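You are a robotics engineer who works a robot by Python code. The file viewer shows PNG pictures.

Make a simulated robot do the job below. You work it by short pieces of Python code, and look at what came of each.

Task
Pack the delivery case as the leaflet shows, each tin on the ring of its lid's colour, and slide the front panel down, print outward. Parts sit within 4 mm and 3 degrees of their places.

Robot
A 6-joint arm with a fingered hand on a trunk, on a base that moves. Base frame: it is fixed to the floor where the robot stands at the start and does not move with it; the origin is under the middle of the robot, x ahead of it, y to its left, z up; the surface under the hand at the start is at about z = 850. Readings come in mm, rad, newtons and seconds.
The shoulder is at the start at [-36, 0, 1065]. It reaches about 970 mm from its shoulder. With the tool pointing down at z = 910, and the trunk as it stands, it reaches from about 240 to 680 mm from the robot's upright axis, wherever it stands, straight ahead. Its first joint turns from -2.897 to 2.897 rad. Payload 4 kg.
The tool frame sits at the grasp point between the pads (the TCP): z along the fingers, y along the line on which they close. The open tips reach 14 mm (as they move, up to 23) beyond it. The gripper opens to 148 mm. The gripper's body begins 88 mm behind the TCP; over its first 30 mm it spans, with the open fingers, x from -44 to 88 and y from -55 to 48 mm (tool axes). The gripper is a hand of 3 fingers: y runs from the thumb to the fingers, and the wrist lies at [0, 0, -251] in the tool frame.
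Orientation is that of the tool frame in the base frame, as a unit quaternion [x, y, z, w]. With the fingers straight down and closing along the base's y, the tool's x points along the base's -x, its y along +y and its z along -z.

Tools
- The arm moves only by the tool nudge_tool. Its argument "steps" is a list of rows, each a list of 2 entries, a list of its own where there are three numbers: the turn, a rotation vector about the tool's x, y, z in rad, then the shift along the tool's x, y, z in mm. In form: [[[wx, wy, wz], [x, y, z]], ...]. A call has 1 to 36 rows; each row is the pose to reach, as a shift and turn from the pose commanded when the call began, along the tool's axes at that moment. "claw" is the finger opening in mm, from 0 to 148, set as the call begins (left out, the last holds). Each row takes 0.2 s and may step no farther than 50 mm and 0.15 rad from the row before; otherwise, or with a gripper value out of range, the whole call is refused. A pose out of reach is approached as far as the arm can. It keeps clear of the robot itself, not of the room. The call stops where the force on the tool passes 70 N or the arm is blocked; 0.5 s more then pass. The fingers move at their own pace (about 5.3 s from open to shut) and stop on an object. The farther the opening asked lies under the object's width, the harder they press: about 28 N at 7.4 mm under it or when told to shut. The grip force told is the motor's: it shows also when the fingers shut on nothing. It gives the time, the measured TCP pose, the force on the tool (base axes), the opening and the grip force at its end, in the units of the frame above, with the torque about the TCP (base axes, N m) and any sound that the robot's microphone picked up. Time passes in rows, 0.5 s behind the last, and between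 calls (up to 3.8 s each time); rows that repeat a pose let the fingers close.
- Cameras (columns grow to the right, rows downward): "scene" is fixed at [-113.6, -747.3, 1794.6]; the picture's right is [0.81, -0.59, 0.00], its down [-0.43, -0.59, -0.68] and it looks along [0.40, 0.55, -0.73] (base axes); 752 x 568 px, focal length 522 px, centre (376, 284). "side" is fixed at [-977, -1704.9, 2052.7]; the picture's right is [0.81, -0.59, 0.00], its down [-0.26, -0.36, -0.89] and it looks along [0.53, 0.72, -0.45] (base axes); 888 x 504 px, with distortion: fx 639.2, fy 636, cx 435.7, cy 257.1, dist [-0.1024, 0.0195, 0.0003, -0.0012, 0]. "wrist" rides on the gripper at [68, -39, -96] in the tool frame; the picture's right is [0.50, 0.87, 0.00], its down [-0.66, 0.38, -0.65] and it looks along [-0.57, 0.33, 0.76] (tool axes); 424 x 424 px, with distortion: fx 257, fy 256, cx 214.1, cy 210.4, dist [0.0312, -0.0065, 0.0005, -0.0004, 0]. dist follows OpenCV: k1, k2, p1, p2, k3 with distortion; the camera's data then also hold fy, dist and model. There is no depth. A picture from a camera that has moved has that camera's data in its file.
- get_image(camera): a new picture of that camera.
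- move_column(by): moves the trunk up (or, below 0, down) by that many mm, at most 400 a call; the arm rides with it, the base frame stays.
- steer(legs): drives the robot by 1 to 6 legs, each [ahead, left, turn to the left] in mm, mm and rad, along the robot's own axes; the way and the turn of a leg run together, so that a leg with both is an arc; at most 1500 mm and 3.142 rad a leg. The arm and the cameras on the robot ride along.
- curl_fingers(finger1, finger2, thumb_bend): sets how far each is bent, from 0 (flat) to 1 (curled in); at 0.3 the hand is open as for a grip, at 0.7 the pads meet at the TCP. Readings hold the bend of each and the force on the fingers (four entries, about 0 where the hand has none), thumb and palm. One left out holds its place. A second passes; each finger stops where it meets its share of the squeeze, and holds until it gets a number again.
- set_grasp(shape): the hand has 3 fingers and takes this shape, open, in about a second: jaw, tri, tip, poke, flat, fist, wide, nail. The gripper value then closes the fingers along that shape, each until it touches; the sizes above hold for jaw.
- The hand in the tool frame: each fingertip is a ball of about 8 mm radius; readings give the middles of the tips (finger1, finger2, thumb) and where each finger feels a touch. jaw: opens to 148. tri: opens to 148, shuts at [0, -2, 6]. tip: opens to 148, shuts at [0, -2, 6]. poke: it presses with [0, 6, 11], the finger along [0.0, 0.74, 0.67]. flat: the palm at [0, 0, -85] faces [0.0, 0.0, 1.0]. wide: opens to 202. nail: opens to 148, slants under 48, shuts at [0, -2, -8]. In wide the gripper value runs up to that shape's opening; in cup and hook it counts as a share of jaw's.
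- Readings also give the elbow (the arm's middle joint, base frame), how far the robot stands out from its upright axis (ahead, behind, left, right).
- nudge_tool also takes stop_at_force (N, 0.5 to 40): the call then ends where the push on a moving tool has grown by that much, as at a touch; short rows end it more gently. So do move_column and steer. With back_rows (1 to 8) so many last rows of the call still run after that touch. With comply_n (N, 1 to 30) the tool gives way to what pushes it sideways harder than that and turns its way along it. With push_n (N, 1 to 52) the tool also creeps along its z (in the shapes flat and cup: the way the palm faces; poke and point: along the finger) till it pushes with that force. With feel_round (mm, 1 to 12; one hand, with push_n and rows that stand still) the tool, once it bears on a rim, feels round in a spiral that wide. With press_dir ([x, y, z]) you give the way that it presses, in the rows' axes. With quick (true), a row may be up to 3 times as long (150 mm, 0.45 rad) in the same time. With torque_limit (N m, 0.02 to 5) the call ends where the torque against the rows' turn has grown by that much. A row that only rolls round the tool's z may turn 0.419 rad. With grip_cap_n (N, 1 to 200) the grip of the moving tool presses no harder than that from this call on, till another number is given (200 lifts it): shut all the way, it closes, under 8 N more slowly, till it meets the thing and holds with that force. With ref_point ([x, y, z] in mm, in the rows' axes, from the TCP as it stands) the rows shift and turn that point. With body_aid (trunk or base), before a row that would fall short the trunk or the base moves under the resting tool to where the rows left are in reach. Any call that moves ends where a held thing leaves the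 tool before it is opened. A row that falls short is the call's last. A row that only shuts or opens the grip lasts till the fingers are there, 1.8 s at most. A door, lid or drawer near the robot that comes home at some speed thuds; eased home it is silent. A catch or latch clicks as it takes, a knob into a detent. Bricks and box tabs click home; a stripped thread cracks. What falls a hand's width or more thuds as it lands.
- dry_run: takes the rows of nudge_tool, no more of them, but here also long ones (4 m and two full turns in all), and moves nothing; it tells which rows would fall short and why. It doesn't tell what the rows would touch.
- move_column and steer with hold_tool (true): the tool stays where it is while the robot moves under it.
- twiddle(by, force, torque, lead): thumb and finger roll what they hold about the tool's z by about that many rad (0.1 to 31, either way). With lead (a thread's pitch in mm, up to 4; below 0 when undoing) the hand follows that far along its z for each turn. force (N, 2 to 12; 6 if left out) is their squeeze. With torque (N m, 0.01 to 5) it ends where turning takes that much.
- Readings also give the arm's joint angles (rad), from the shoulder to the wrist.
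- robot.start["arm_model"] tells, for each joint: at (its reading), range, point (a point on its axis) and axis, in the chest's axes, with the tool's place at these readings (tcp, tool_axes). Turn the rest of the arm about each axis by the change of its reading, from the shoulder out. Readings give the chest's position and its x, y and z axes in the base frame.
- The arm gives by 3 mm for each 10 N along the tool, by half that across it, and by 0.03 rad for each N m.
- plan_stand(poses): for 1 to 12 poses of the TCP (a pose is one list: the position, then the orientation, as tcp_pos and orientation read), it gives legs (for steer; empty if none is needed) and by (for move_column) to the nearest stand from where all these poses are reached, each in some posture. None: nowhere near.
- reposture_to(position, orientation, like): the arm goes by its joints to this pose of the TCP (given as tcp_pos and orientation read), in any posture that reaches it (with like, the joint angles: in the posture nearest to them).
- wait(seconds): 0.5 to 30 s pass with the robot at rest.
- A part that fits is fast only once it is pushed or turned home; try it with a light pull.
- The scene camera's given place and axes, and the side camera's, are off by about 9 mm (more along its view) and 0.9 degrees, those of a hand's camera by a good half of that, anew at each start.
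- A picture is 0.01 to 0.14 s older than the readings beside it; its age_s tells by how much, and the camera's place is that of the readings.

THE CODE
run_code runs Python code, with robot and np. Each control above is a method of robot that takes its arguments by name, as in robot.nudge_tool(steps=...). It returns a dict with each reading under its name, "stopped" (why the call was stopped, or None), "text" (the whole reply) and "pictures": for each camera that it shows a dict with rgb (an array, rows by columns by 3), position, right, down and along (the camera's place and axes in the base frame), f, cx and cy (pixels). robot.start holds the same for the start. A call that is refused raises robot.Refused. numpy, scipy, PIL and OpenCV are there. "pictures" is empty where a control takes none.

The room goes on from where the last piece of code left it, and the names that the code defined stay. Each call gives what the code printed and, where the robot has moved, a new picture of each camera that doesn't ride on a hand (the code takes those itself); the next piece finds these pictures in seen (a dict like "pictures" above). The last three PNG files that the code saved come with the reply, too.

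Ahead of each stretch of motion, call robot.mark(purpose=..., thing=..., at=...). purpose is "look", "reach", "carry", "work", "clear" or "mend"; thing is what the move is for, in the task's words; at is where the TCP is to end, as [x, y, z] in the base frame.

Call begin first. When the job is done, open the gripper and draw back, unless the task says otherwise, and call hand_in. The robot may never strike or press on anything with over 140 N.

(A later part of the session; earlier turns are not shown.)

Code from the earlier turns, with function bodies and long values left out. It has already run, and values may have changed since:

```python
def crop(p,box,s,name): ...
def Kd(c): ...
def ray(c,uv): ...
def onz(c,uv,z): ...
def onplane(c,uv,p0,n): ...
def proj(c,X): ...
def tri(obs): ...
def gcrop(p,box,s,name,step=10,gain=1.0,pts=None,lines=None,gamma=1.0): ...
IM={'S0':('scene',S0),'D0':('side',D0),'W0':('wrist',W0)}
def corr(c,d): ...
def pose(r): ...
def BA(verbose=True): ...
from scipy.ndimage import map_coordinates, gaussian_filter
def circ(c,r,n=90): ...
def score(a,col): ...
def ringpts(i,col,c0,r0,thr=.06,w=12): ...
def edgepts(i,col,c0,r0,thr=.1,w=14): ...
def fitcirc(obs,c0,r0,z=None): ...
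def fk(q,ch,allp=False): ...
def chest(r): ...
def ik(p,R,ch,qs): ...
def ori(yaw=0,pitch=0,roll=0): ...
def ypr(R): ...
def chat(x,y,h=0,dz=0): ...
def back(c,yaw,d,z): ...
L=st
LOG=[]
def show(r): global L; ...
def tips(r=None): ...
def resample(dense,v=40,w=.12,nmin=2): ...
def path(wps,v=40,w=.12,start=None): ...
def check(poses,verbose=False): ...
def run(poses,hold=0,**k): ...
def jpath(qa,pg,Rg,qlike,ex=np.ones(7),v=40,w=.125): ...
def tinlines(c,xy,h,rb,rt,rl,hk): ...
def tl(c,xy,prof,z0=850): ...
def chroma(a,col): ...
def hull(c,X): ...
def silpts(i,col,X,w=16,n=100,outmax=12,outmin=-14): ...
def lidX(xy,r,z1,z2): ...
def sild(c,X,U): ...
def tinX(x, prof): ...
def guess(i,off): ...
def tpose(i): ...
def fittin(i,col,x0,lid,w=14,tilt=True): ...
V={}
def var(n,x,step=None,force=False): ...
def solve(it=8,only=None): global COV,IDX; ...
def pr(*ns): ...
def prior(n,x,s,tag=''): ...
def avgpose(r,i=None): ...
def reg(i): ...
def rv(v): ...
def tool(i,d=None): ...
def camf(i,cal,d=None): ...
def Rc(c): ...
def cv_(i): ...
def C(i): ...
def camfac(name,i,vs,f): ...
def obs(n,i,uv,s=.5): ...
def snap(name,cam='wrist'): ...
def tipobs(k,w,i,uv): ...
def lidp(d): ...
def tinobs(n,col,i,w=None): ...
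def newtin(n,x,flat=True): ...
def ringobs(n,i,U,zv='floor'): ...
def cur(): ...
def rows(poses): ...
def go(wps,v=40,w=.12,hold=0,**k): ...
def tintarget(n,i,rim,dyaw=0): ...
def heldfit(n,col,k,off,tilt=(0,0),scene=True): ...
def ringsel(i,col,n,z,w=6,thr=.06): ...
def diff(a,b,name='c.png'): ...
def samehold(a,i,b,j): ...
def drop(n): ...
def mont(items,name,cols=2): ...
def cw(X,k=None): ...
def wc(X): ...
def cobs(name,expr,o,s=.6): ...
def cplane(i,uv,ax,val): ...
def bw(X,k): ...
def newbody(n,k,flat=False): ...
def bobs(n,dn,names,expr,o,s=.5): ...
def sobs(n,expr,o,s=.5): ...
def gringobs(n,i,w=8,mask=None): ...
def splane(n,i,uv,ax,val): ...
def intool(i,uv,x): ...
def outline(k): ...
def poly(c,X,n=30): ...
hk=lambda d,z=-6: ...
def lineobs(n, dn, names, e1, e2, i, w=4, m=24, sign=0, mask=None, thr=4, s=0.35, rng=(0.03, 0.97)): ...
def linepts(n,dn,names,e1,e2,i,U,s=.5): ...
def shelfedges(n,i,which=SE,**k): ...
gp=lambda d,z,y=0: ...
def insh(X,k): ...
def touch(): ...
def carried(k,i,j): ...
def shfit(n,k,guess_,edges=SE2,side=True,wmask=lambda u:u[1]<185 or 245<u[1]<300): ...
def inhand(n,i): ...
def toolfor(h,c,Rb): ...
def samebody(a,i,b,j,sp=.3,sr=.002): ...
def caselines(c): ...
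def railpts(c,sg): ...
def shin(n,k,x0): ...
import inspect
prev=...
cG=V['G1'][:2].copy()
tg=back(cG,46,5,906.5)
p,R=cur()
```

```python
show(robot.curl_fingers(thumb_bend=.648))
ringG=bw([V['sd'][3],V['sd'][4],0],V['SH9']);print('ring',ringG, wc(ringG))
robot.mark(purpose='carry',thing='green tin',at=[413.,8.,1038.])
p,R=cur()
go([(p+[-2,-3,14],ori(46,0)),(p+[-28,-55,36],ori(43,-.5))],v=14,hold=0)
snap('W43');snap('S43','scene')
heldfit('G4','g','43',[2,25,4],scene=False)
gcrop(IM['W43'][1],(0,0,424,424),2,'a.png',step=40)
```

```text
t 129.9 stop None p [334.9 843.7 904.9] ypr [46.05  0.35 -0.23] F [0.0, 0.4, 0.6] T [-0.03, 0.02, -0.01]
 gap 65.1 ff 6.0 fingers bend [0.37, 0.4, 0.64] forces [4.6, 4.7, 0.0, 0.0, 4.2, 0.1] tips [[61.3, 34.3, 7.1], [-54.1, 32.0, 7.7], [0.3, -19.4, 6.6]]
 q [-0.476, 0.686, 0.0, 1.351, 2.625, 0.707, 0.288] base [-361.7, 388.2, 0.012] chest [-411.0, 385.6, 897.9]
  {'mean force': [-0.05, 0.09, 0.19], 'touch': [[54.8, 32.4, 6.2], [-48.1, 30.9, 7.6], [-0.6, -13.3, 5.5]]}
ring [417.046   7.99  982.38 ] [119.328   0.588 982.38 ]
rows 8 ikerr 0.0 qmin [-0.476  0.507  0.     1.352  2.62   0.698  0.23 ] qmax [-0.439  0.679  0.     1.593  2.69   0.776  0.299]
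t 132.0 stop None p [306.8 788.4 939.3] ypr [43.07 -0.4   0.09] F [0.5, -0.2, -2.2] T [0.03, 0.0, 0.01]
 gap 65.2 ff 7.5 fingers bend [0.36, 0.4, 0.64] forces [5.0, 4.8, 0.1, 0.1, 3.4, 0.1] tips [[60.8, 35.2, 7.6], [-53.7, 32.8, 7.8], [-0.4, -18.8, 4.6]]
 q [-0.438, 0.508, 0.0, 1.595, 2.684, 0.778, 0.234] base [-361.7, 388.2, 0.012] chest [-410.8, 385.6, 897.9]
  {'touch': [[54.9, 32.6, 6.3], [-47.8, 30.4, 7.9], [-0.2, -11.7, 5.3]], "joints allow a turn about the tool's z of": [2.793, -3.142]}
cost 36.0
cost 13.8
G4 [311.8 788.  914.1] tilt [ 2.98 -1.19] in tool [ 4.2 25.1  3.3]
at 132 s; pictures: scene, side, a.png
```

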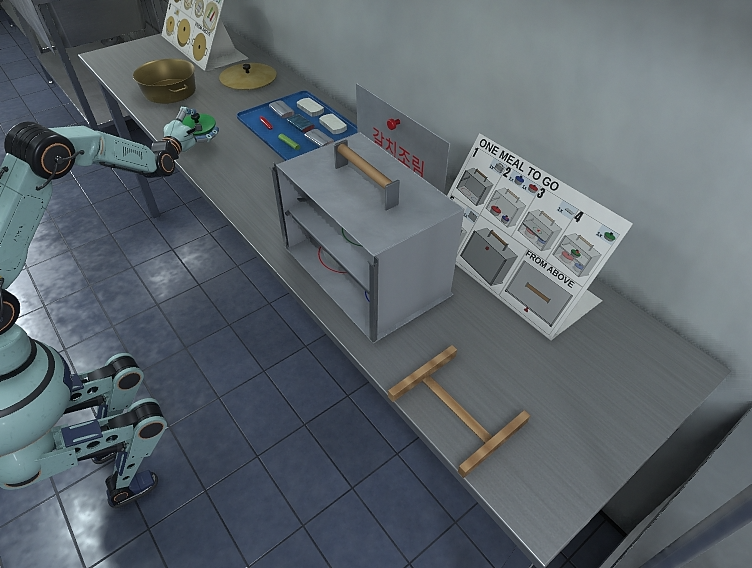

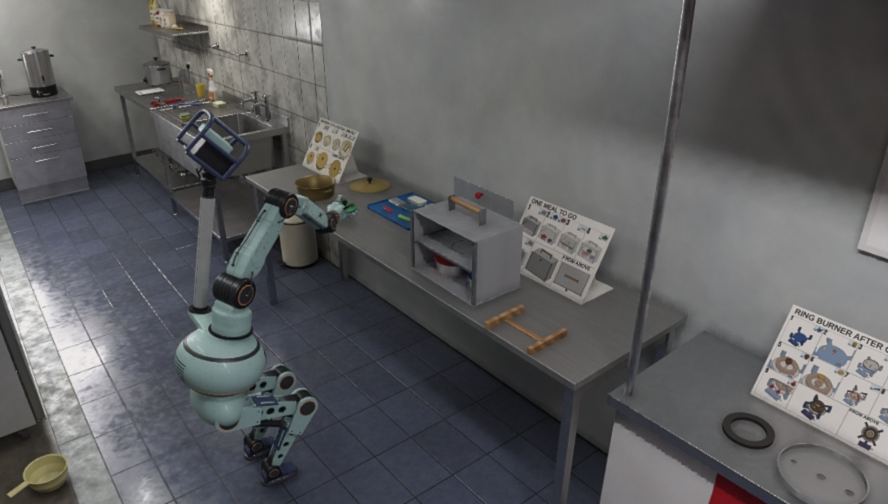

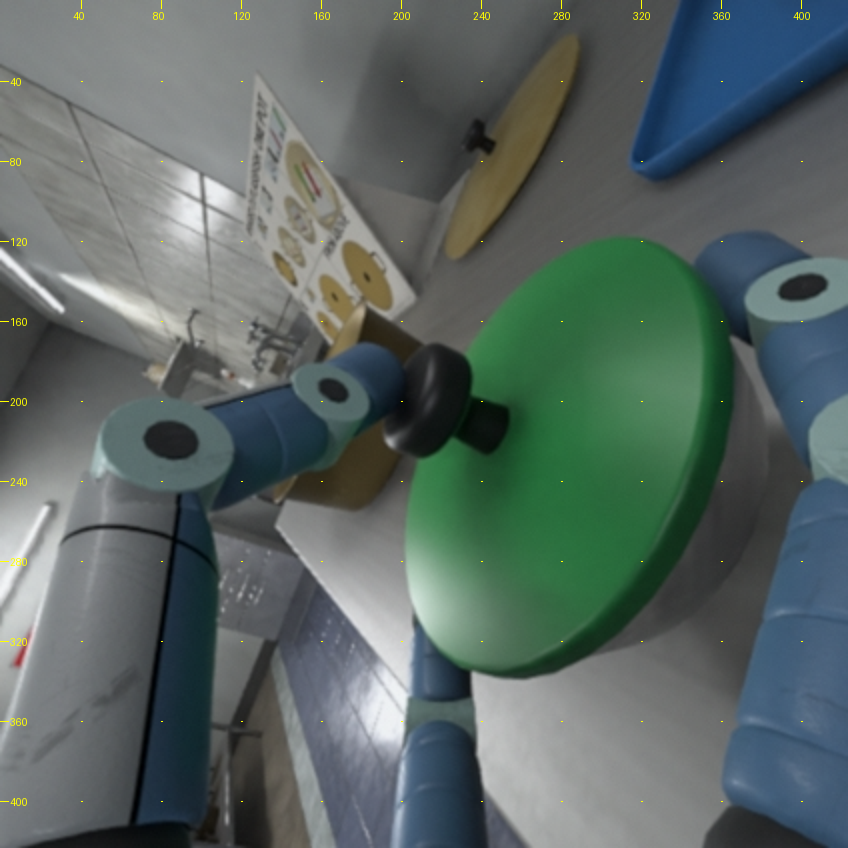

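```python
pt,Rt=tintarget('G4','W43',[417.05,8,983+30.5],1.25-43.07)
print(pt,ypr(Rt))
wps=[((240,580,985),ori(34,0,-.3)),((203,330,1025),ori(18,0,-.8)),((203,120,1040),ori(6,0,-1.2)),((222,8,1043),ori(1.25,0,-1.3))]
ps=path(wps,34,.1,cur());check(ps,True)
print(robot.dry_run(steps=rows(ps+[(pt,ori(1.25,0,-1.3))]))['text'])
print(ik(pt,ori(1.25,0,-1.3),chest(L),np.array(L['joint angles'])))
```

```text
[ 414.718   12.694 1038.637] [ 1.311  2.489 -1.297]
[302. 779. 942.] [43. -0.  0.] [-0.427  0.485  0.     1.63   2.685  0.791  0.232] 0.0
[294. 758. 947.] [42. -0.  0.] [-0.404  0.439  0.     1.696  2.681  0.815  0.231] 0.0
[283. 728. 954.] [41. -0. -0.] [-0.367  0.374  0.     1.787  2.673  0.846  0.234] 0.0
[272. 697. 961.] [40. -0. -0.] [-0.325  0.313  0.     1.869  2.66   0.873  0.242] 0.0
[262. 665. 968.] [38. -0. -0.] [-0.279  0.256  0.     1.941  2.643  0.897  0.256] 0.0
[253. 634. 974.] [37. -0. -0.] [-0.228  0.202  0.     2.005  2.619  0.918  0.275] 0.0
[245. 602. 981.] [35. -0. -0.] [-0.171  0.154  0.     2.059  2.591  0.938  0.3  ] 0.0
[238. 570. 987.] [33.  0. -0.] [-0.108  0.111  0.     2.103  2.557  0.956  0.33 ] 0.0
[231. 537. 993.] [32.  0. -0.] [-0.043  0.071  0.     2.141  2.524  0.973  0.362] 0.0
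[225. 505. 999.] [30.  0. -0.] [0.026 0.035 0.    2.174 2.492 0.989 0.394] 0.0
[ 218.  472. 1005.] [27.  0. -1.] [0.097 0.005 0.    2.199 2.458 1.005 0.429] 0.0
[ 213.  440. 1010.] [25.  0. -1.] [ 0.172 -0.019  0.     2.216  2.424  1.022  0.466] 0.0
[ 208.  407. 1015.] [23.  0. -1.] [ 0.248 -0.035  0.     2.224  2.388  1.04   0.504] 0.0
[ 205.  374. 1020.] [21.  0. -1.] [ 0.326 -0.042  0.     2.222  2.353  1.058  0.543] 0.0
[ 203.  341. 1024.] [19.  0. -1.] [ 0.401 -0.037  0.     2.209  2.318  1.077  0.581] 0.0
[ 203.  307. 1027.] [17.  0. -1.] [ 0.474 -0.022  0.     2.184  2.285  1.095  0.618] 0.0
[ 203.  274. 1030.] [15.  0. -1.] [ 0.542 -0.001  0.     2.154  2.257  1.111  0.651] 0.0
[ 203.  241. 1033.] [13.  0. -1.] [0.606 0.024 0.    2.119 2.232 1.124 0.683] 0.0
[ 203.  207. 1035.] [11.  0. -1.] [0.665 0.054 0.    2.078 2.21  1.135 0.713] 0.0
[ 203.  174. 1037.] [ 9.  0. -1.] [0.72  0.088 0.    2.031 2.191 1.143 0.742] 0.0
[ 203.  140. 1039.] [ 7.  0. -1.] [0.771 0.127 0.    1.979 2.172 1.149 0.771] 0.0
[ 203.  107. 1040.] [ 5. -0. -1.] [0.818 0.17  0.    1.919 2.154 1.153 0.801] 0.0
[ 207.   73. 1042.] [ 4. -0. -1.] [0.856 0.221 0.    1.845 2.139 1.149 0.833] 0.0
[ 213.   40. 1043.] [ 2. -0. -1.] [0.885 0.278 0.    1.758 2.125 1.136 0.868] 0.0
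[ 219.   19. 1043.] [ 2. -0. -1.] [0.9   0.32  0.    1.692 2.115 1.124 0.894] 0.0
[ 222.    8. 1043.] [ 1.  0. -1.] [0.907 0.342 0.    1.658 2.109 1.118 0.908] 0.0
rows 26 ikerr 0.0 qmin [-0.427 -0.042  0.     1.63   2.109  0.791  0.231] qmax [0.907 0.485 0.    2.224 2.685 1.153 0.908]
every row is in reach
fingertips at the last pose, as now bent (base frame): [[424.0, -49.0, 1001.0], [423.0, 66.0, 1001.0], [421.0, 13.0, 1053.0]]
(array([0.665, 0.724, 0.   , 0.908, 2.006, 0.734, 1.173]), 0.0)
at 132 s; pictures: scene, side
```

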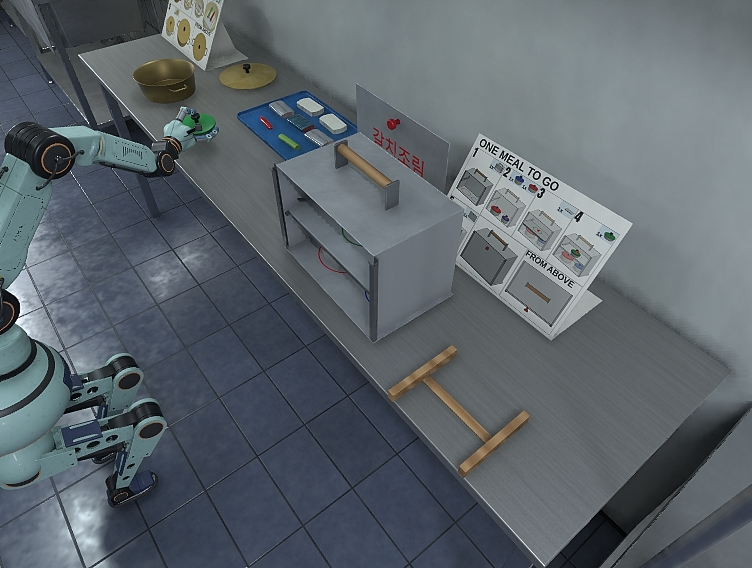

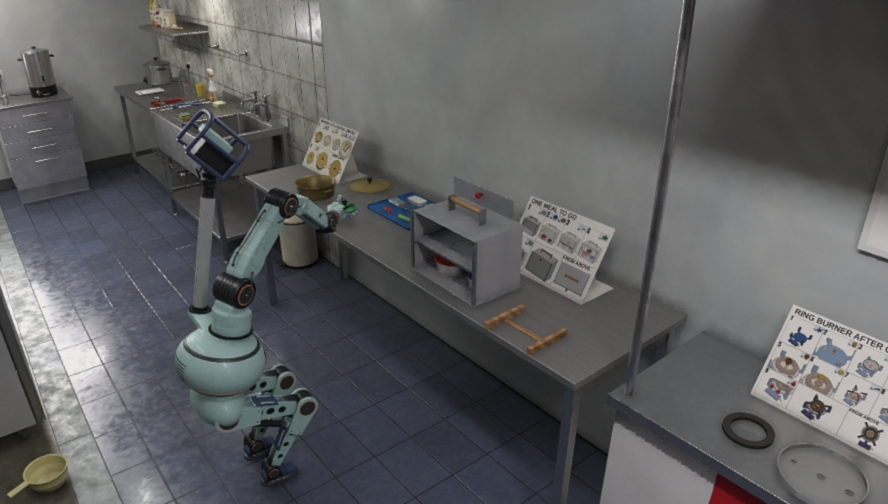

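```python
wps[-1]=((220,8.5,1042),ori(1.25,0,-1.3))
go(wps,v=34,w=.1)
snap('W44');snap('S44','scene');snap('D44','side')
heldfit('G5','g','44',[4,25,3.3],scene=True)
gcrop(IM['W44'][1],(0,0,424,424),2,'a.png',step=40)
gcrop(IM['S44'][1],(230,170,400,330),6,'b.png',step=20)
```

```text
rows 26 ikerr 0.0 qmin [-0.427 -0.042  0.     1.63   2.11   0.791  0.231] qmax [0.909 0.485 0.    2.224 2.685 1.154 0.904]
t 137.8 stop None p [ 219.     7.8 1039. ] ypr [ 1.26  0.01 -1.26] F [0.3, -0.3, -2.3] T [0.06, 0.0, 0.0]
 gap 65.2 ff 6.5 fingers bend [0.36, 0.4, 0.64] forces [5.2, 4.7, 0.0, 0.0, 3.5, 0.1] tips [[60.8, 35.2, 7.6], [-53.7, 32.8, 7.8], [-0.4, -18.8, 4.6]]
 q [0.911, 0.346, 0.0, 1.669, 2.114, 1.127, 0.897] base [-361.7, 388.2, 0.012] chest [-410.9, 385.5, 897.9]
  {'touch': [[55.2, 33.3, 6.6], [-48.2, 30.9, 7.7], [0.8, -11.4, 6.6]], "joints allow a turn about the tool's z of": [2.094, -3.84]}
cost 42.7
cost 24.4
G5 [ 222.9    2.6 1014.1] tilt [ 0.02 -2.5 ] in tool [ 4.4 25.2  3.1]
at 138 s; pictures: scene, side, a.png, b.png
```

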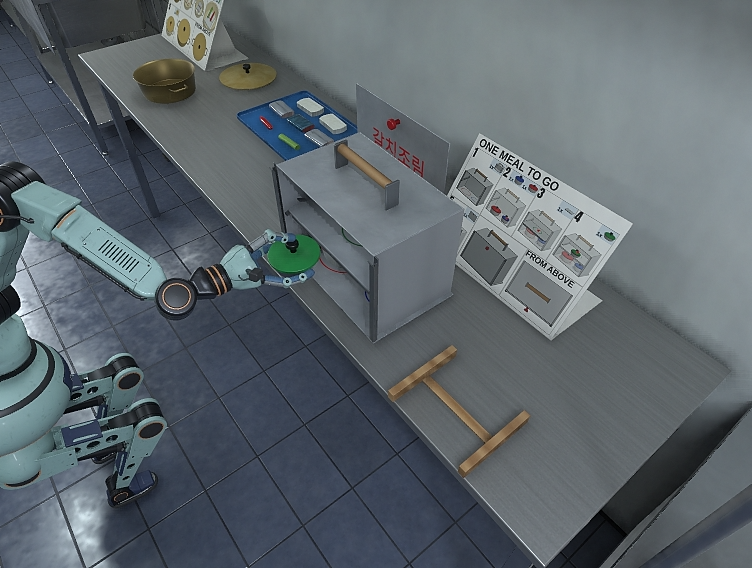

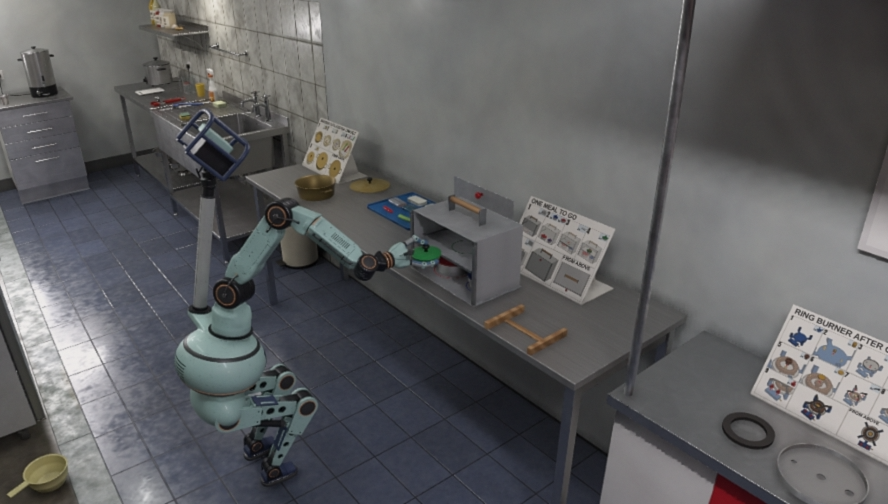

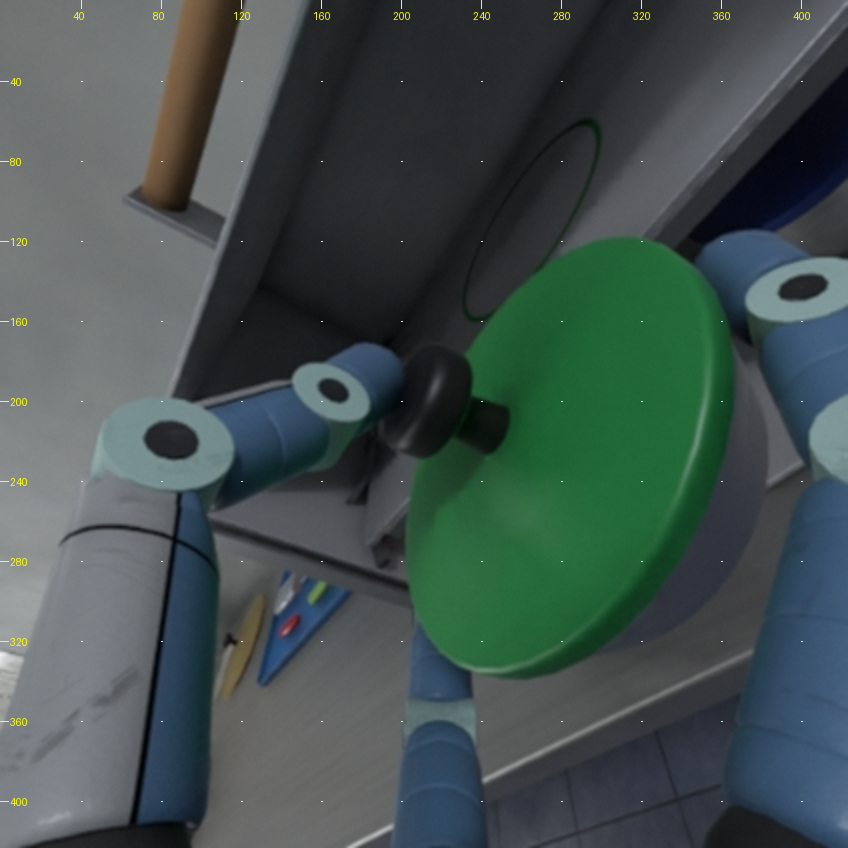

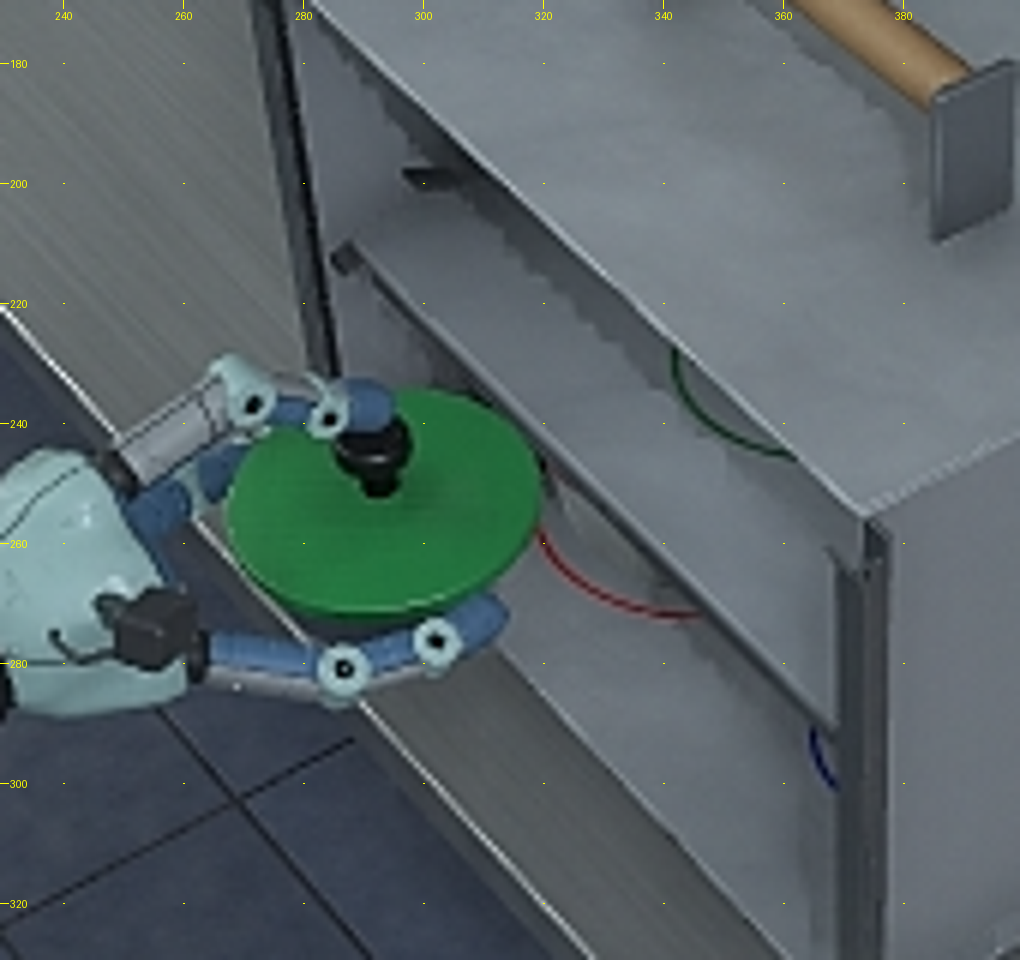

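```python
samehold('G4','W43','G5','W44')
gringobs('SH9','W44',6,mask=lambda U:~((U[:,0]>243)&(U[:,0]<275)&(U[:,1]>130)))
solve(only=['G4','G5','TW43','TW44','SH9','sd'])
print(V['SH9'],V['sd']);ringG=bw([V['sd'][3],V['sd'][4],0],V['SH9']);print(ringG,tool('W44')[0],V['G5'])
c=C('W44');s=C('S44')
print('knuckle axis end',tri([(c,(85.2,219.5)),(s,(271.7,236.8))]))
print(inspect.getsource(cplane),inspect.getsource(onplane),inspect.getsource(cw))
Ls=[poly(c,cw(np.array([[0,-180,z],[0,180,z]]))) for z in(1104.3,1108.2,982.4)]+[proj(c,circ(ringG,57.8,60))]
gcrop(c,(60,0,200,220),5,'a.png',step=10,gain=1.5,lines=Ls)
gcrop(c,(220,0,424,170),5,'b.png',step=10,gain=2,lines=Ls)
gcrop(c,(30,150,170,290),6,'c.png',step=10,gain=1.3)
```

```text
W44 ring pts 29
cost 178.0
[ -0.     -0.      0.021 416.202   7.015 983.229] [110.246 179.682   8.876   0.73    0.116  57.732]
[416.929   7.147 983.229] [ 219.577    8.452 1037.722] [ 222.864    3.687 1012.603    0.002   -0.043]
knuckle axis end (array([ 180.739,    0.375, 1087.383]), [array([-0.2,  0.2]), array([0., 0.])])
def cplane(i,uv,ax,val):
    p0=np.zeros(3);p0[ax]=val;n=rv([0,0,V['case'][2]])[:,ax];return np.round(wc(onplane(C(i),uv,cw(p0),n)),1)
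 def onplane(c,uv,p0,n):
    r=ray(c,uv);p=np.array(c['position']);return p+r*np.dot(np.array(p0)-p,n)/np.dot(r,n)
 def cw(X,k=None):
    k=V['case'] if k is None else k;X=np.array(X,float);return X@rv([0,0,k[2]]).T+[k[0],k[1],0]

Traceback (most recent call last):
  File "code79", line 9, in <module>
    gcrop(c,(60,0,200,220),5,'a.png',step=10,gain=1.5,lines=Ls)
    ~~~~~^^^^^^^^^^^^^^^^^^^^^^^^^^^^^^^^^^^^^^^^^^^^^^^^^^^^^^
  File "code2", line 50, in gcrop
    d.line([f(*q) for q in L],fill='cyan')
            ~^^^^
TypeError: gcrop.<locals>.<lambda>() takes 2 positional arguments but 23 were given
at 138 s; pictures: none, as the robot has not moved
```

```python
Ls=sum([poly(c,cw(np.array([[0,-180,z],[0,180,z]]))) for z in(1104.3,1108.2,983.2)],[])+[proj(c,circ(ringG,57.8,60))]
kc=np.array([180.7,0.4,1087.4]);p,R=tool('W44');print('knuckle in tool',R.T@(kc-p))
th=np.linspace(0,2*np.pi,50)
K=[proj(c,kc+r*(np.outer(np.cos(th),R[:,1])+np.outer(np.sin(th),R[:,2]))) for r in (8.5,)]
gcrop(c,(60,0,200,220),5,'a.png',step=10,gain=1.5,lines=Ls)
gcrop(c,(220,0,424,170),5,'b.png',step=10,gain=2,lines=Ls)
gcrop(c,(10,150,170,290),6,'c.png',step=10,gain=1.3,lines=K)
```

```text
knuckle in tool [  8.251 -49.474 -39.095]
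at 138 s; pictures: a.png, b.png, c.png
```

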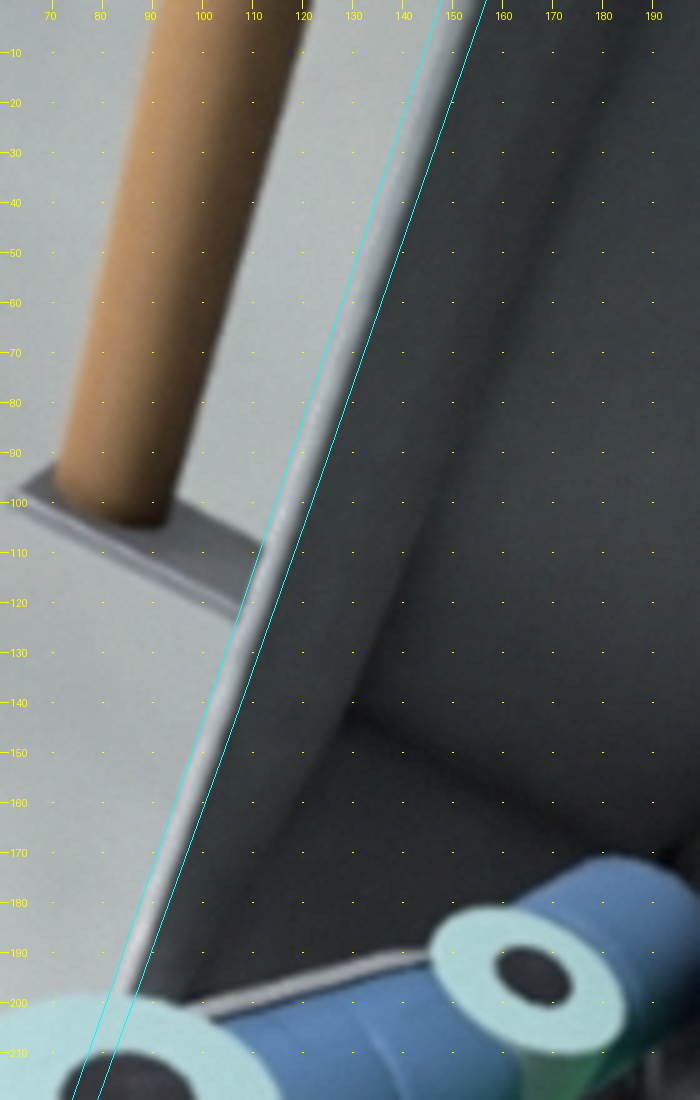

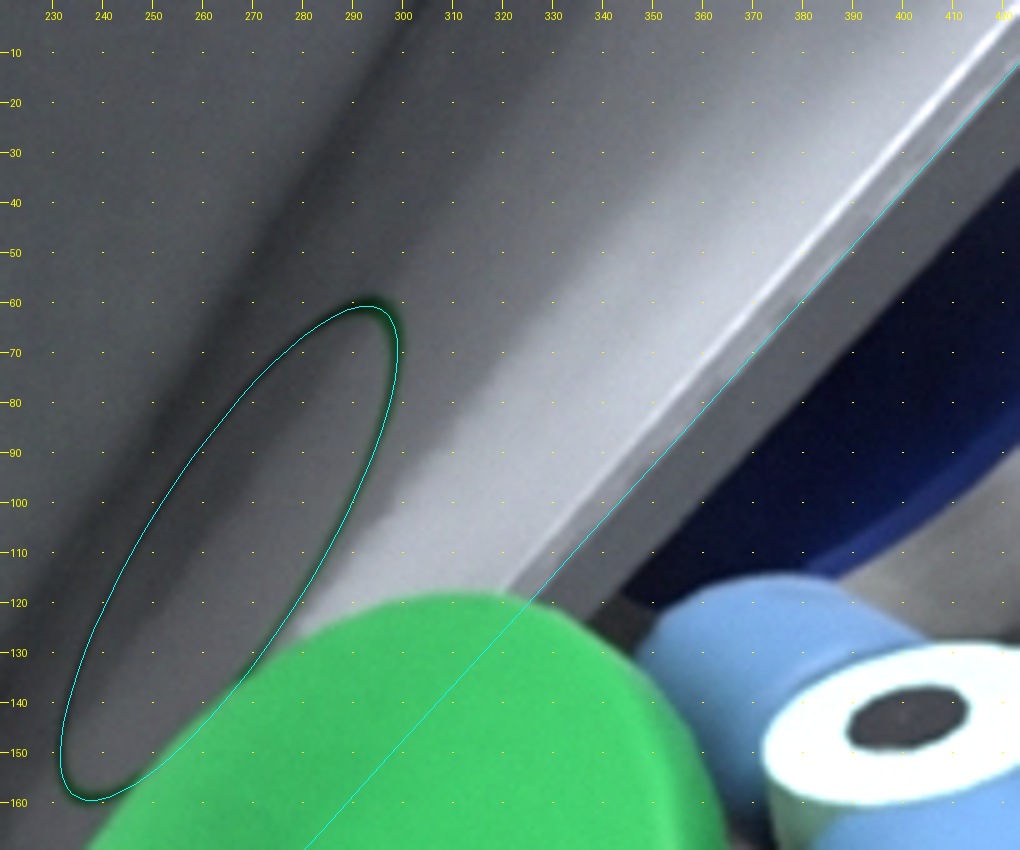

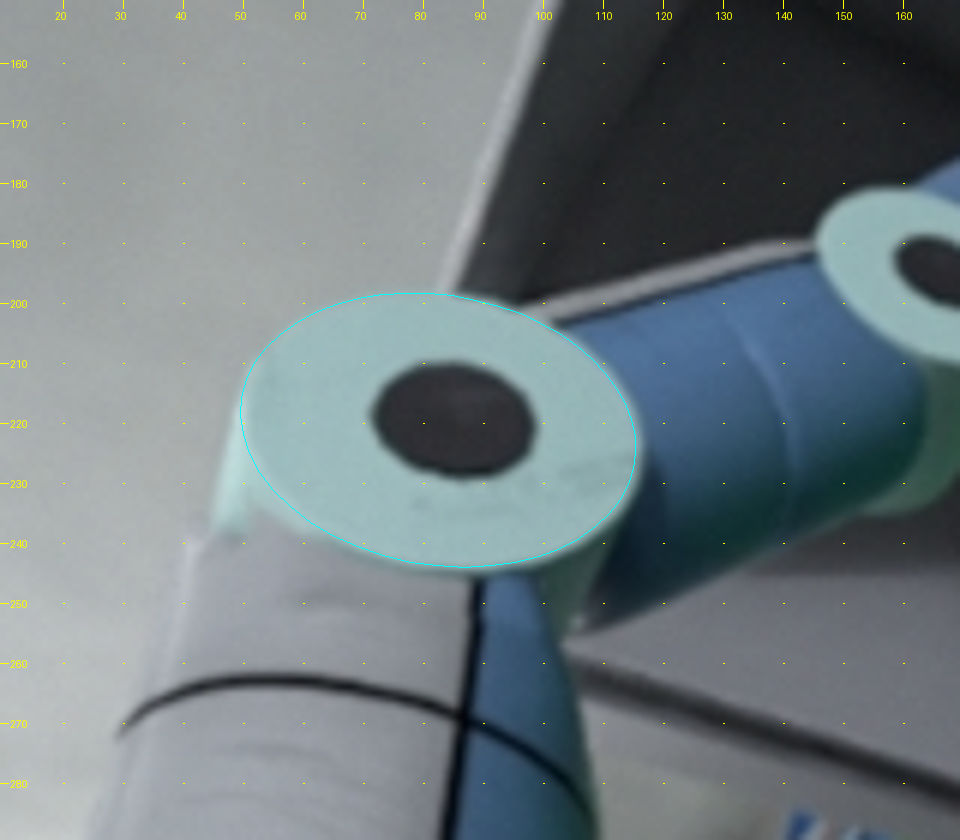

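```python
for uv in[(380,49),(410,15),(330,107),(380,58),(380,79)]: print(uv,cplane('W44',uv,0,8.3))
for uv in[(155,0),(137,52),(101,155)]: print(uv,cplane('W44',uv,0,0))
pt,Rt=tintarget('G5','W44',ringG+[0,0,30.5],0);print(pt,ypr(Rt))
print(L['text'])
print(fk(np.array(L['joint angles']),chest(L))[0],avgpose(L)[0],cur()[0])
```

```text
(380, 49) [  8.3 -90.7 983.3]
(410, 15) [   8.3 -109.   983.4]
(330, 107) [  8.3 -52.3 982.5]
(380, 58) [  8.3 -87.7 979.2]
(380, 79) [  8.3 -80.4 969. ]
(155, 0) [   0.   -44.1 1105. ]
(137, 52) [   0.   -17.5 1105.1]
(101, 155) [  -0.    59.4 1105.2]
[ 414.727   11.952 1038.959] [ 1.244  2.532 -1.245]
t: 137.8
tcp_pos: [219.0, 7.8, 1039.0]
orientation: [0.511, -0.489, 0.5, -0.5]
wrist_force: [0.3, -0.3, -2.3]
wrist_torque: [0.06, 0.0, 0.0]
finger_gap: 65.2
finger_force: 6.5
shape: fingers
bend: [0.36, 0.4, 0.64]
finger forces: [5.2, 4.7, 0.0, 0.0, 3.5, 0.1]
fingertips: [[60.8, 35.2, 7.6], [-53.7, 32.8, 7.8], [-0.4, -18.8, 4.6]]
touch: [[55.2, 33.3, 6.6], [-48.2, 30.9, 7.7], [0.8, -11.4, 6.6]]
joint angles: [0.911, 0.346, 0.0, 1.669, 2.114, 1.127, 0.897]
elbow: [-199.9, 259.0, 1195.8]
joints allow a turn about the tool's z of: [2.094, -3.84]
trunk travel left (down, up): [-47.0, 270.0]
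robot x, y, heading: [-361.7, 388.2, 0.012]
stands out: [594.0, 314.0, 344.0, 480.0]
chest position: [-410.9, 385.5, 897.9]
chest axes: [[0.9714, 0.0107, -0.2373], [-0.011, 0.9999, 0.0], [0.2372, 0.0026, 0.9714]]
[ 218.96     6.697 1037.869] [ 218.98     7.248 1038.435] [ 219.577    8.452 1037.722]
at 138 s; pictures: none, as the robot has not moved
```

```python
Ri=ori(1.25,0,-1.25)
go([((252,9.3,1043.3),Ri),((322,10.3,1043.5),Ri)],v=14)
snap('W45');snap('S45','scene')
heldfit('G6','g','45',[4.4,25.2,3.1],scene=False);samehold('G5','W44','G6','W45')
c=C('W45');print(tool('W45')[0],avgpose(L)[0])
Ls=sum([poly(c,cw(np.array([[x,-180,z],[x,180,z]]))) for x,z in((0,1105),(0,1108.2),(8.3,983.2),(229.3,1105),(229.3,983.2))],[])+[proj(c,circ(ringG,57.8,60))]
gcrop(c,(0,0,424,424),3,'a.png',step=20,gain=1.8,lines=Ls)
```

```text
rows 10 ikerr 0.0 qmin [0.768 0.348 0.    1.342 2.115 0.923 0.9  ] qmax [0.902 0.499 0.    1.659 2.123 1.117 0.989]
t 140.0 stop None p [ 325.     9.3 1043.3] ypr [ 1.26  0.01 -1.26] F [-0.8, 0.1, -2.3] T [0.0, 0.0, 0.0]
 gap 65.2 ff 6.5 fingers bend [0.36, 0.4, 0.64] forces [5.1, 4.8, 0.0, 0.1, 3.6, 0.0] tips [[60.8, 35.2, 7.6], [-53.7, 32.8, 7.8], [-0.4, -18.8, 4.6]]
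 q [0.766, 0.504, 0.0, 1.333, 2.114, 0.922, 0.991] base [-361.7, 388.2, 0.012] chest [-410.7, 385.4, 897.9]
  {'touch': [[55.3, 32.9, 5.9], [-48.3, 31.0, 7.3], [-0.2, -12.1, 5.7]], "joints allow a turn about the tool's z of": [1.92, -4.014]}
cost 4.8
cost 5.8
G6 [ 327.2    5.  1018.1] tilt [-0.26 -2.47] in tool [ 4.4 25.1  3. ]
[ 324.107    9.958 1043.142] [ 324.602    9.694 1043.385]
at 140 s; pictures: scene, side, a.png
```

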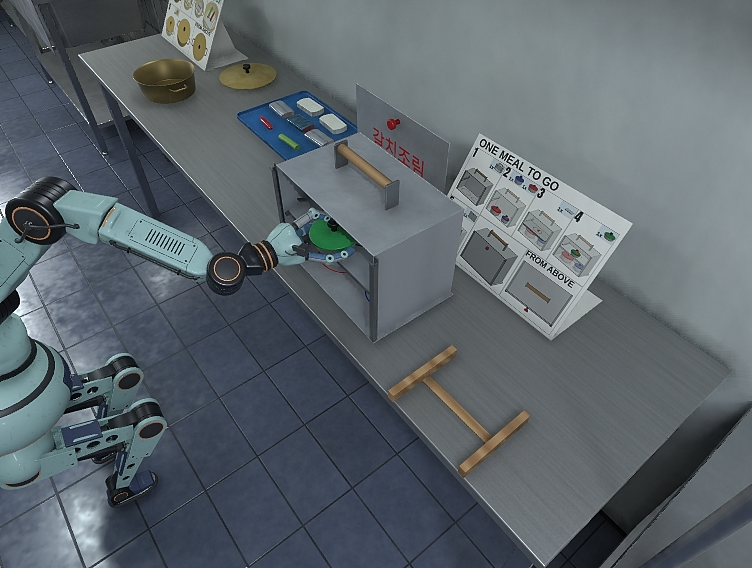

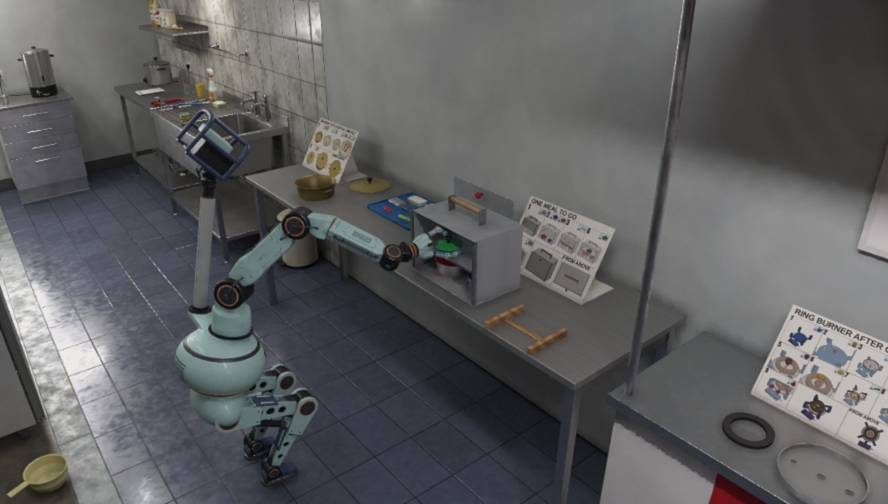

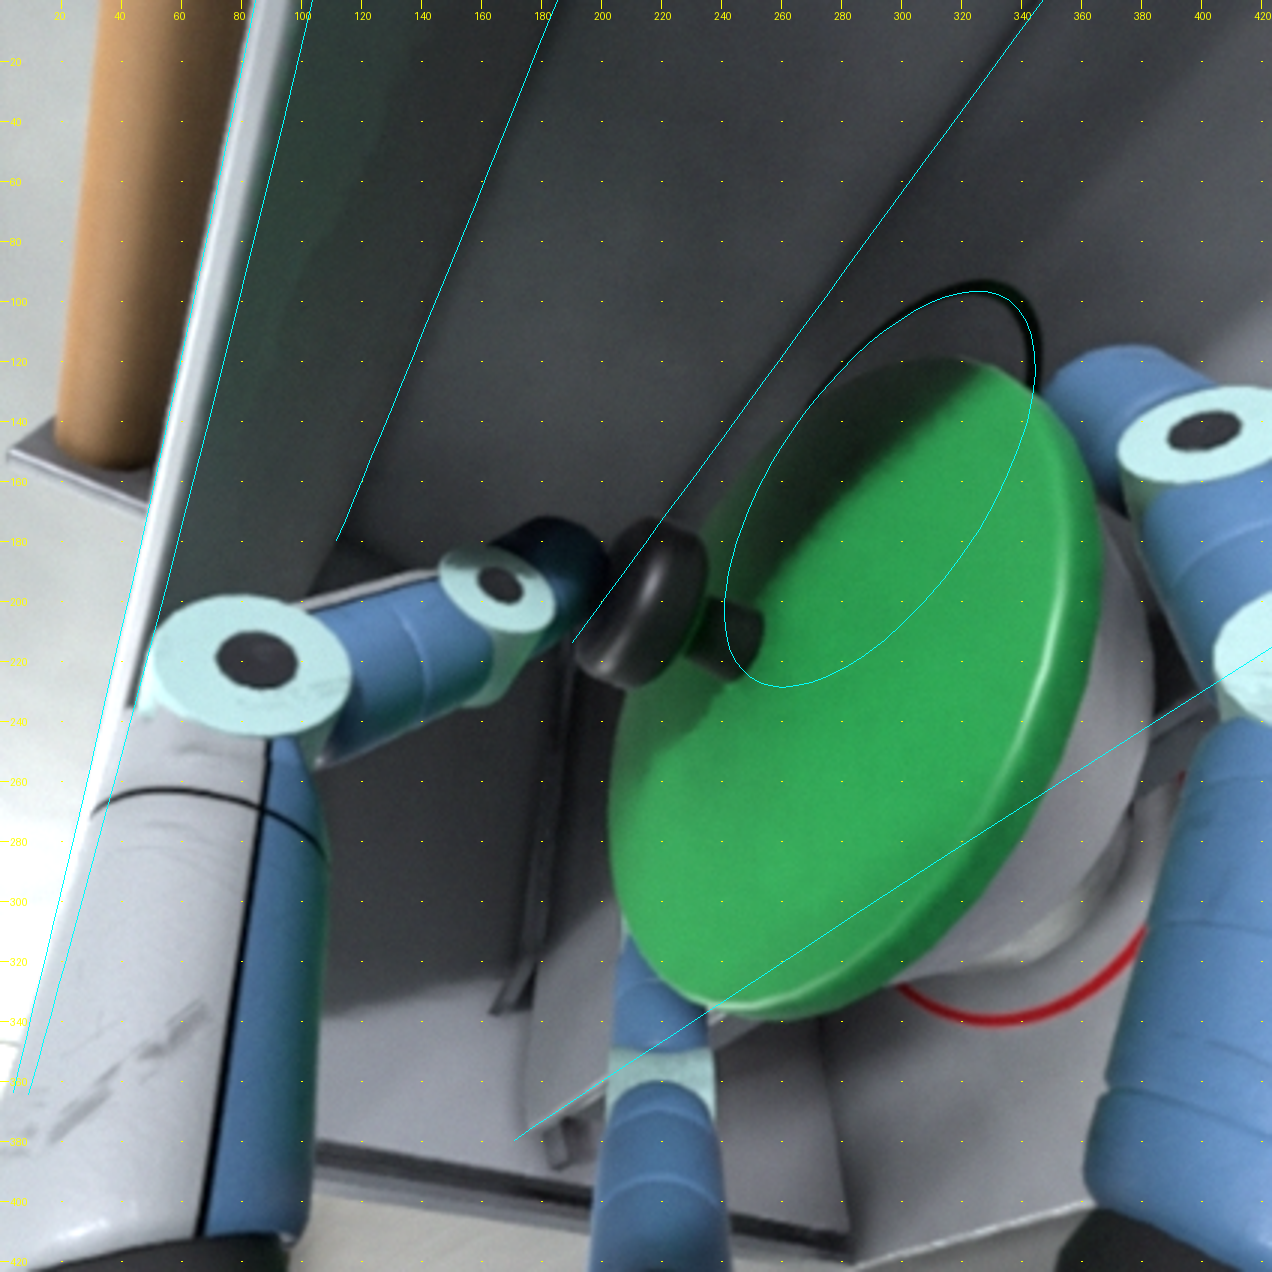

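```python
def darkring(n,i,w,mask,thr=6):
    c=C(i);g=c['rgb'].astype(float);sc=-(g[...,0]+g[...,2])/2;d=V['sd'];out=[]
    for t in np.linspace(0,2*np.pi,120,endpoint=False):
        rr=np.linspace(d[5]-w,d[5]+w,61);uv=proj(c,bw(np.stack([d[3]+rr*np.cos(t),d[4]+rr*np.sin(t),0*rr],1),V[n]))
        if uv.min()<1 or uv.max()>422 or not mask(uv).all(): continue
        v=map_coordinates(sc,[uv[:,1],uv[:,0]],order=1);b=max(v[0],v[-1])
        if v.max()-b<thr: continue
        ww=np.clip(v-(b+v.max())/2,0,None); out.append((uv*ww[:,None]).sum(0)/ww.sum())
    U=np.array(out);print(len(U))
    s=.3*np.sqrt(max(1,len(U)/8));camfac(n+'ring',i,[n,'sd'],lambda c,k,d:sild(c,bw(circ((d[3],d[4],0),d[5],181)[:-1],k),U)/s);return U
from matplotlib.path import Path as MP
```

```text
Traceback (most recent call last):
  File "code83", line 11, in <module>
    from matplotlib.path import Path as MP
ModuleNotFoundError: No module named 'matplotlib'
at 140 s; pictures: none, as the robot has not moved
```

```python
import cv2
def outside(n,col,i,m=2):
    H=cv2.convexHull(proj(C(i),tinX(V[n],lidp(V['lid_'+col]))).astype(np.float32))
    return lambda U:np.array([cv2.pointPolygonTest(H,(float(a),float(b)),True)<-m for a,b in U])
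o=outside('G6','g','W45')
U=darkring('SH9','W45',8,lambda U:o(U)&(U[:,1]<128)&(U[:,0]<350))
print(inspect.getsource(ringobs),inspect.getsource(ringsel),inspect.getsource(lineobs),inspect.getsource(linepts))
solve(only=['G4','G5','G6','TW43','TW44','TW45','SH9','sd'])
ringG=bw([V['sd'][3],V['sd'][4],0],V['SH9']);print(ringG,V['sd'],tool('W44')[0],tool('W45')[0],V['G6'])
c=C('W45')
gcrop(c,(240,70,380,170),7,'a.png',gain=3,pts=U,lines=[proj(c,circ(ringG,V['sd'][5],60))])
gcrop(c,(90,290,400,424),4,'b.png',gain=1.6,lines=caselines(c))
```

```text
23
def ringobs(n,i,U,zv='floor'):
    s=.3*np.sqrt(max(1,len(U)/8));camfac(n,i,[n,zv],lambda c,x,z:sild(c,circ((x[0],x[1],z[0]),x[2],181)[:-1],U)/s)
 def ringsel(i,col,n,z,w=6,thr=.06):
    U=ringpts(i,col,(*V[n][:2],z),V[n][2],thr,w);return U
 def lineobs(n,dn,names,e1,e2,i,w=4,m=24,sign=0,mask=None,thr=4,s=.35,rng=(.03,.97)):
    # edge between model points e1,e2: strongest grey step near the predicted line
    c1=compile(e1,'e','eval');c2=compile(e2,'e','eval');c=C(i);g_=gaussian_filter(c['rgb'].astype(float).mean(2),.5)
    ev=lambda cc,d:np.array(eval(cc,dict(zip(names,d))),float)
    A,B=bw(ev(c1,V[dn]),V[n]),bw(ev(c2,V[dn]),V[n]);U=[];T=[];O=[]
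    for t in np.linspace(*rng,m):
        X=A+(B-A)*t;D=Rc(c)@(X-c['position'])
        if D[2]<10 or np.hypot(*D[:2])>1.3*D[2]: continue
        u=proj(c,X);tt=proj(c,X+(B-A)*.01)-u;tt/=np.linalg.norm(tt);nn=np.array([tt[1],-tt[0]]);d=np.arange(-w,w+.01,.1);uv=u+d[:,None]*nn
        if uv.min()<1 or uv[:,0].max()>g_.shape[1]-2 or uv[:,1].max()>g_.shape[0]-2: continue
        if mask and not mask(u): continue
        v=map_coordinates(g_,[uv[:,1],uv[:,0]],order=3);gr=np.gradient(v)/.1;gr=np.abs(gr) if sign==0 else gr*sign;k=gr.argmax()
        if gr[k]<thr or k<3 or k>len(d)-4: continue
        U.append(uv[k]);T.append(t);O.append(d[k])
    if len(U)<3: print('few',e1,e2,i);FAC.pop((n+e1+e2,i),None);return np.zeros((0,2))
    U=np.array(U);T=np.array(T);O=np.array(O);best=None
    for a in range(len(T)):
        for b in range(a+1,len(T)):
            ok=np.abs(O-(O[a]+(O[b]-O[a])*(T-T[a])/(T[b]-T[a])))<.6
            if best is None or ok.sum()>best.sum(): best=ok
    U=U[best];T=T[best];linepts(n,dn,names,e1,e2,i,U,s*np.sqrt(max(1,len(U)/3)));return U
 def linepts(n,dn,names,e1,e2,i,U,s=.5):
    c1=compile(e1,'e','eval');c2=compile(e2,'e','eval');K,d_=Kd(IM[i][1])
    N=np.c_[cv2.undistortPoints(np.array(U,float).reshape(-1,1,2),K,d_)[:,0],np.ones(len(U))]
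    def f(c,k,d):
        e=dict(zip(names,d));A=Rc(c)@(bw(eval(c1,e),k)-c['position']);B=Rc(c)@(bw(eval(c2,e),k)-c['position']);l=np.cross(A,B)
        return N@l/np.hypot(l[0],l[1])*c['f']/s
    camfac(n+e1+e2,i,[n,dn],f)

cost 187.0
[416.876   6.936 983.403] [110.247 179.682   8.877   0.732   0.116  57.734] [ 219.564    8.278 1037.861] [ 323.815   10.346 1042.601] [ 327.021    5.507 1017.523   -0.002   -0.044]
at 140 s; pictures: a.png, b.png
```

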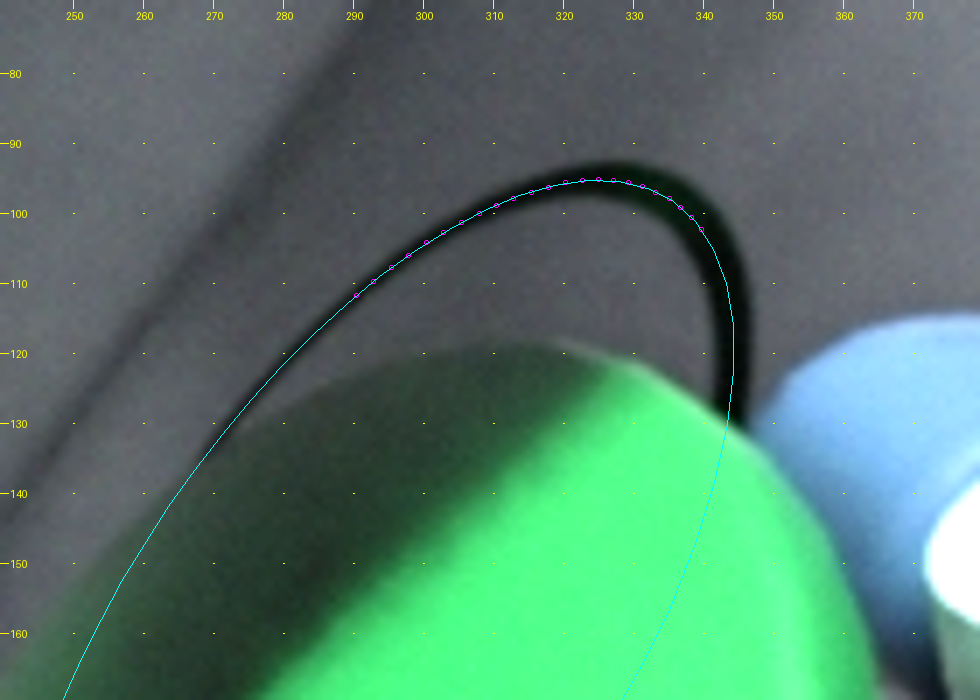

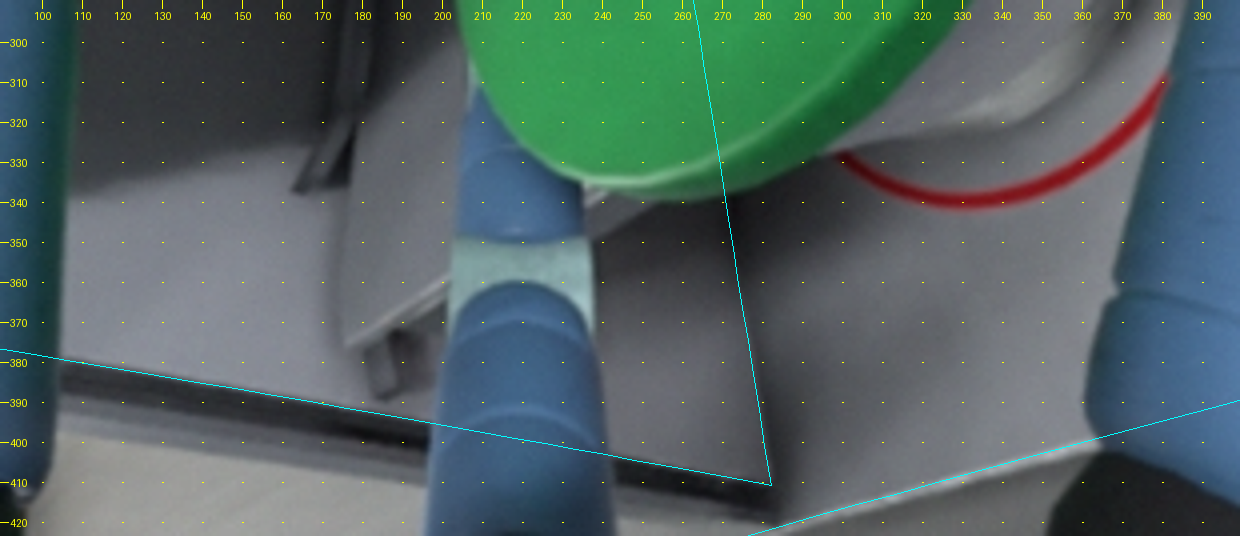

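```python
p,R=cur()
go([(p+[88.5,1.6,0.0],R)],v=10)
snap('W46');snap('S46','scene')
heldfit('G7','g','46',[4.4,25.2,3.1],scene=False)
c=C('W46');print(tool('W46')[0],avgpose(L)[0])
Ls=sum([poly(c,cw(np.array([[x,-180,z],[x,180,z]]))) for x,z in((8.3,983.2),(229.3,1105),(229.3,983.2))],[])+[proj(c,circ(ringG,57.8,60))]+caselines(c)
gcrop(c,(0,0,424,424),3,'a.png',step=20,gain=1.8,lines=Ls)
```

```text
rows 11 ikerr 0.0 qmin [0.669 0.509 0.    0.913 2.001 0.738 0.993] qmax [0.762 0.716 0.    1.324 2.113 0.916 1.18 ]
t 142.6 stop None p [ 412.1   11.1 1044.3] ypr [ 1.26  0.01 -1.26] F [-0.3, 1.2, -1.5] T [0.05, -0.02, 0.01]
 gap 65.2 ff 6.8 fingers bend [0.36, 0.4, 0.64] forces [5.2, 4.8, 0.0, 0.0, 3.5, 0.1] tips [[60.8, 35.2, 7.6], [-53.7, 32.8, 7.8], [-0.4, -18.8, 4.6]]
 q [0.67, 0.714, 0.0, 0.911, 1.998, 0.738, 1.185] base [-361.7, 388.2, 0.012] chest [-410.8, 385.5, 897.9]
  {'touch': [[55.6, 33.4, 6.0], [-48.4, 31.3, 8.3], [-0.3, -12.7, 6.4]], "joints allow a turn about the tool's z of": [1.745, -4.189]}
cost 3.7
cost 4.2
G7 [441.5  59.9 983.3] tilt [ 6.82 -7.56] in tool [-48.6  60.4  30.5]
[ 412.009   11.911 1044.684] [ 411.982   11.494 1044.542]
at 143 s; pictures: scene, side, a.png
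```

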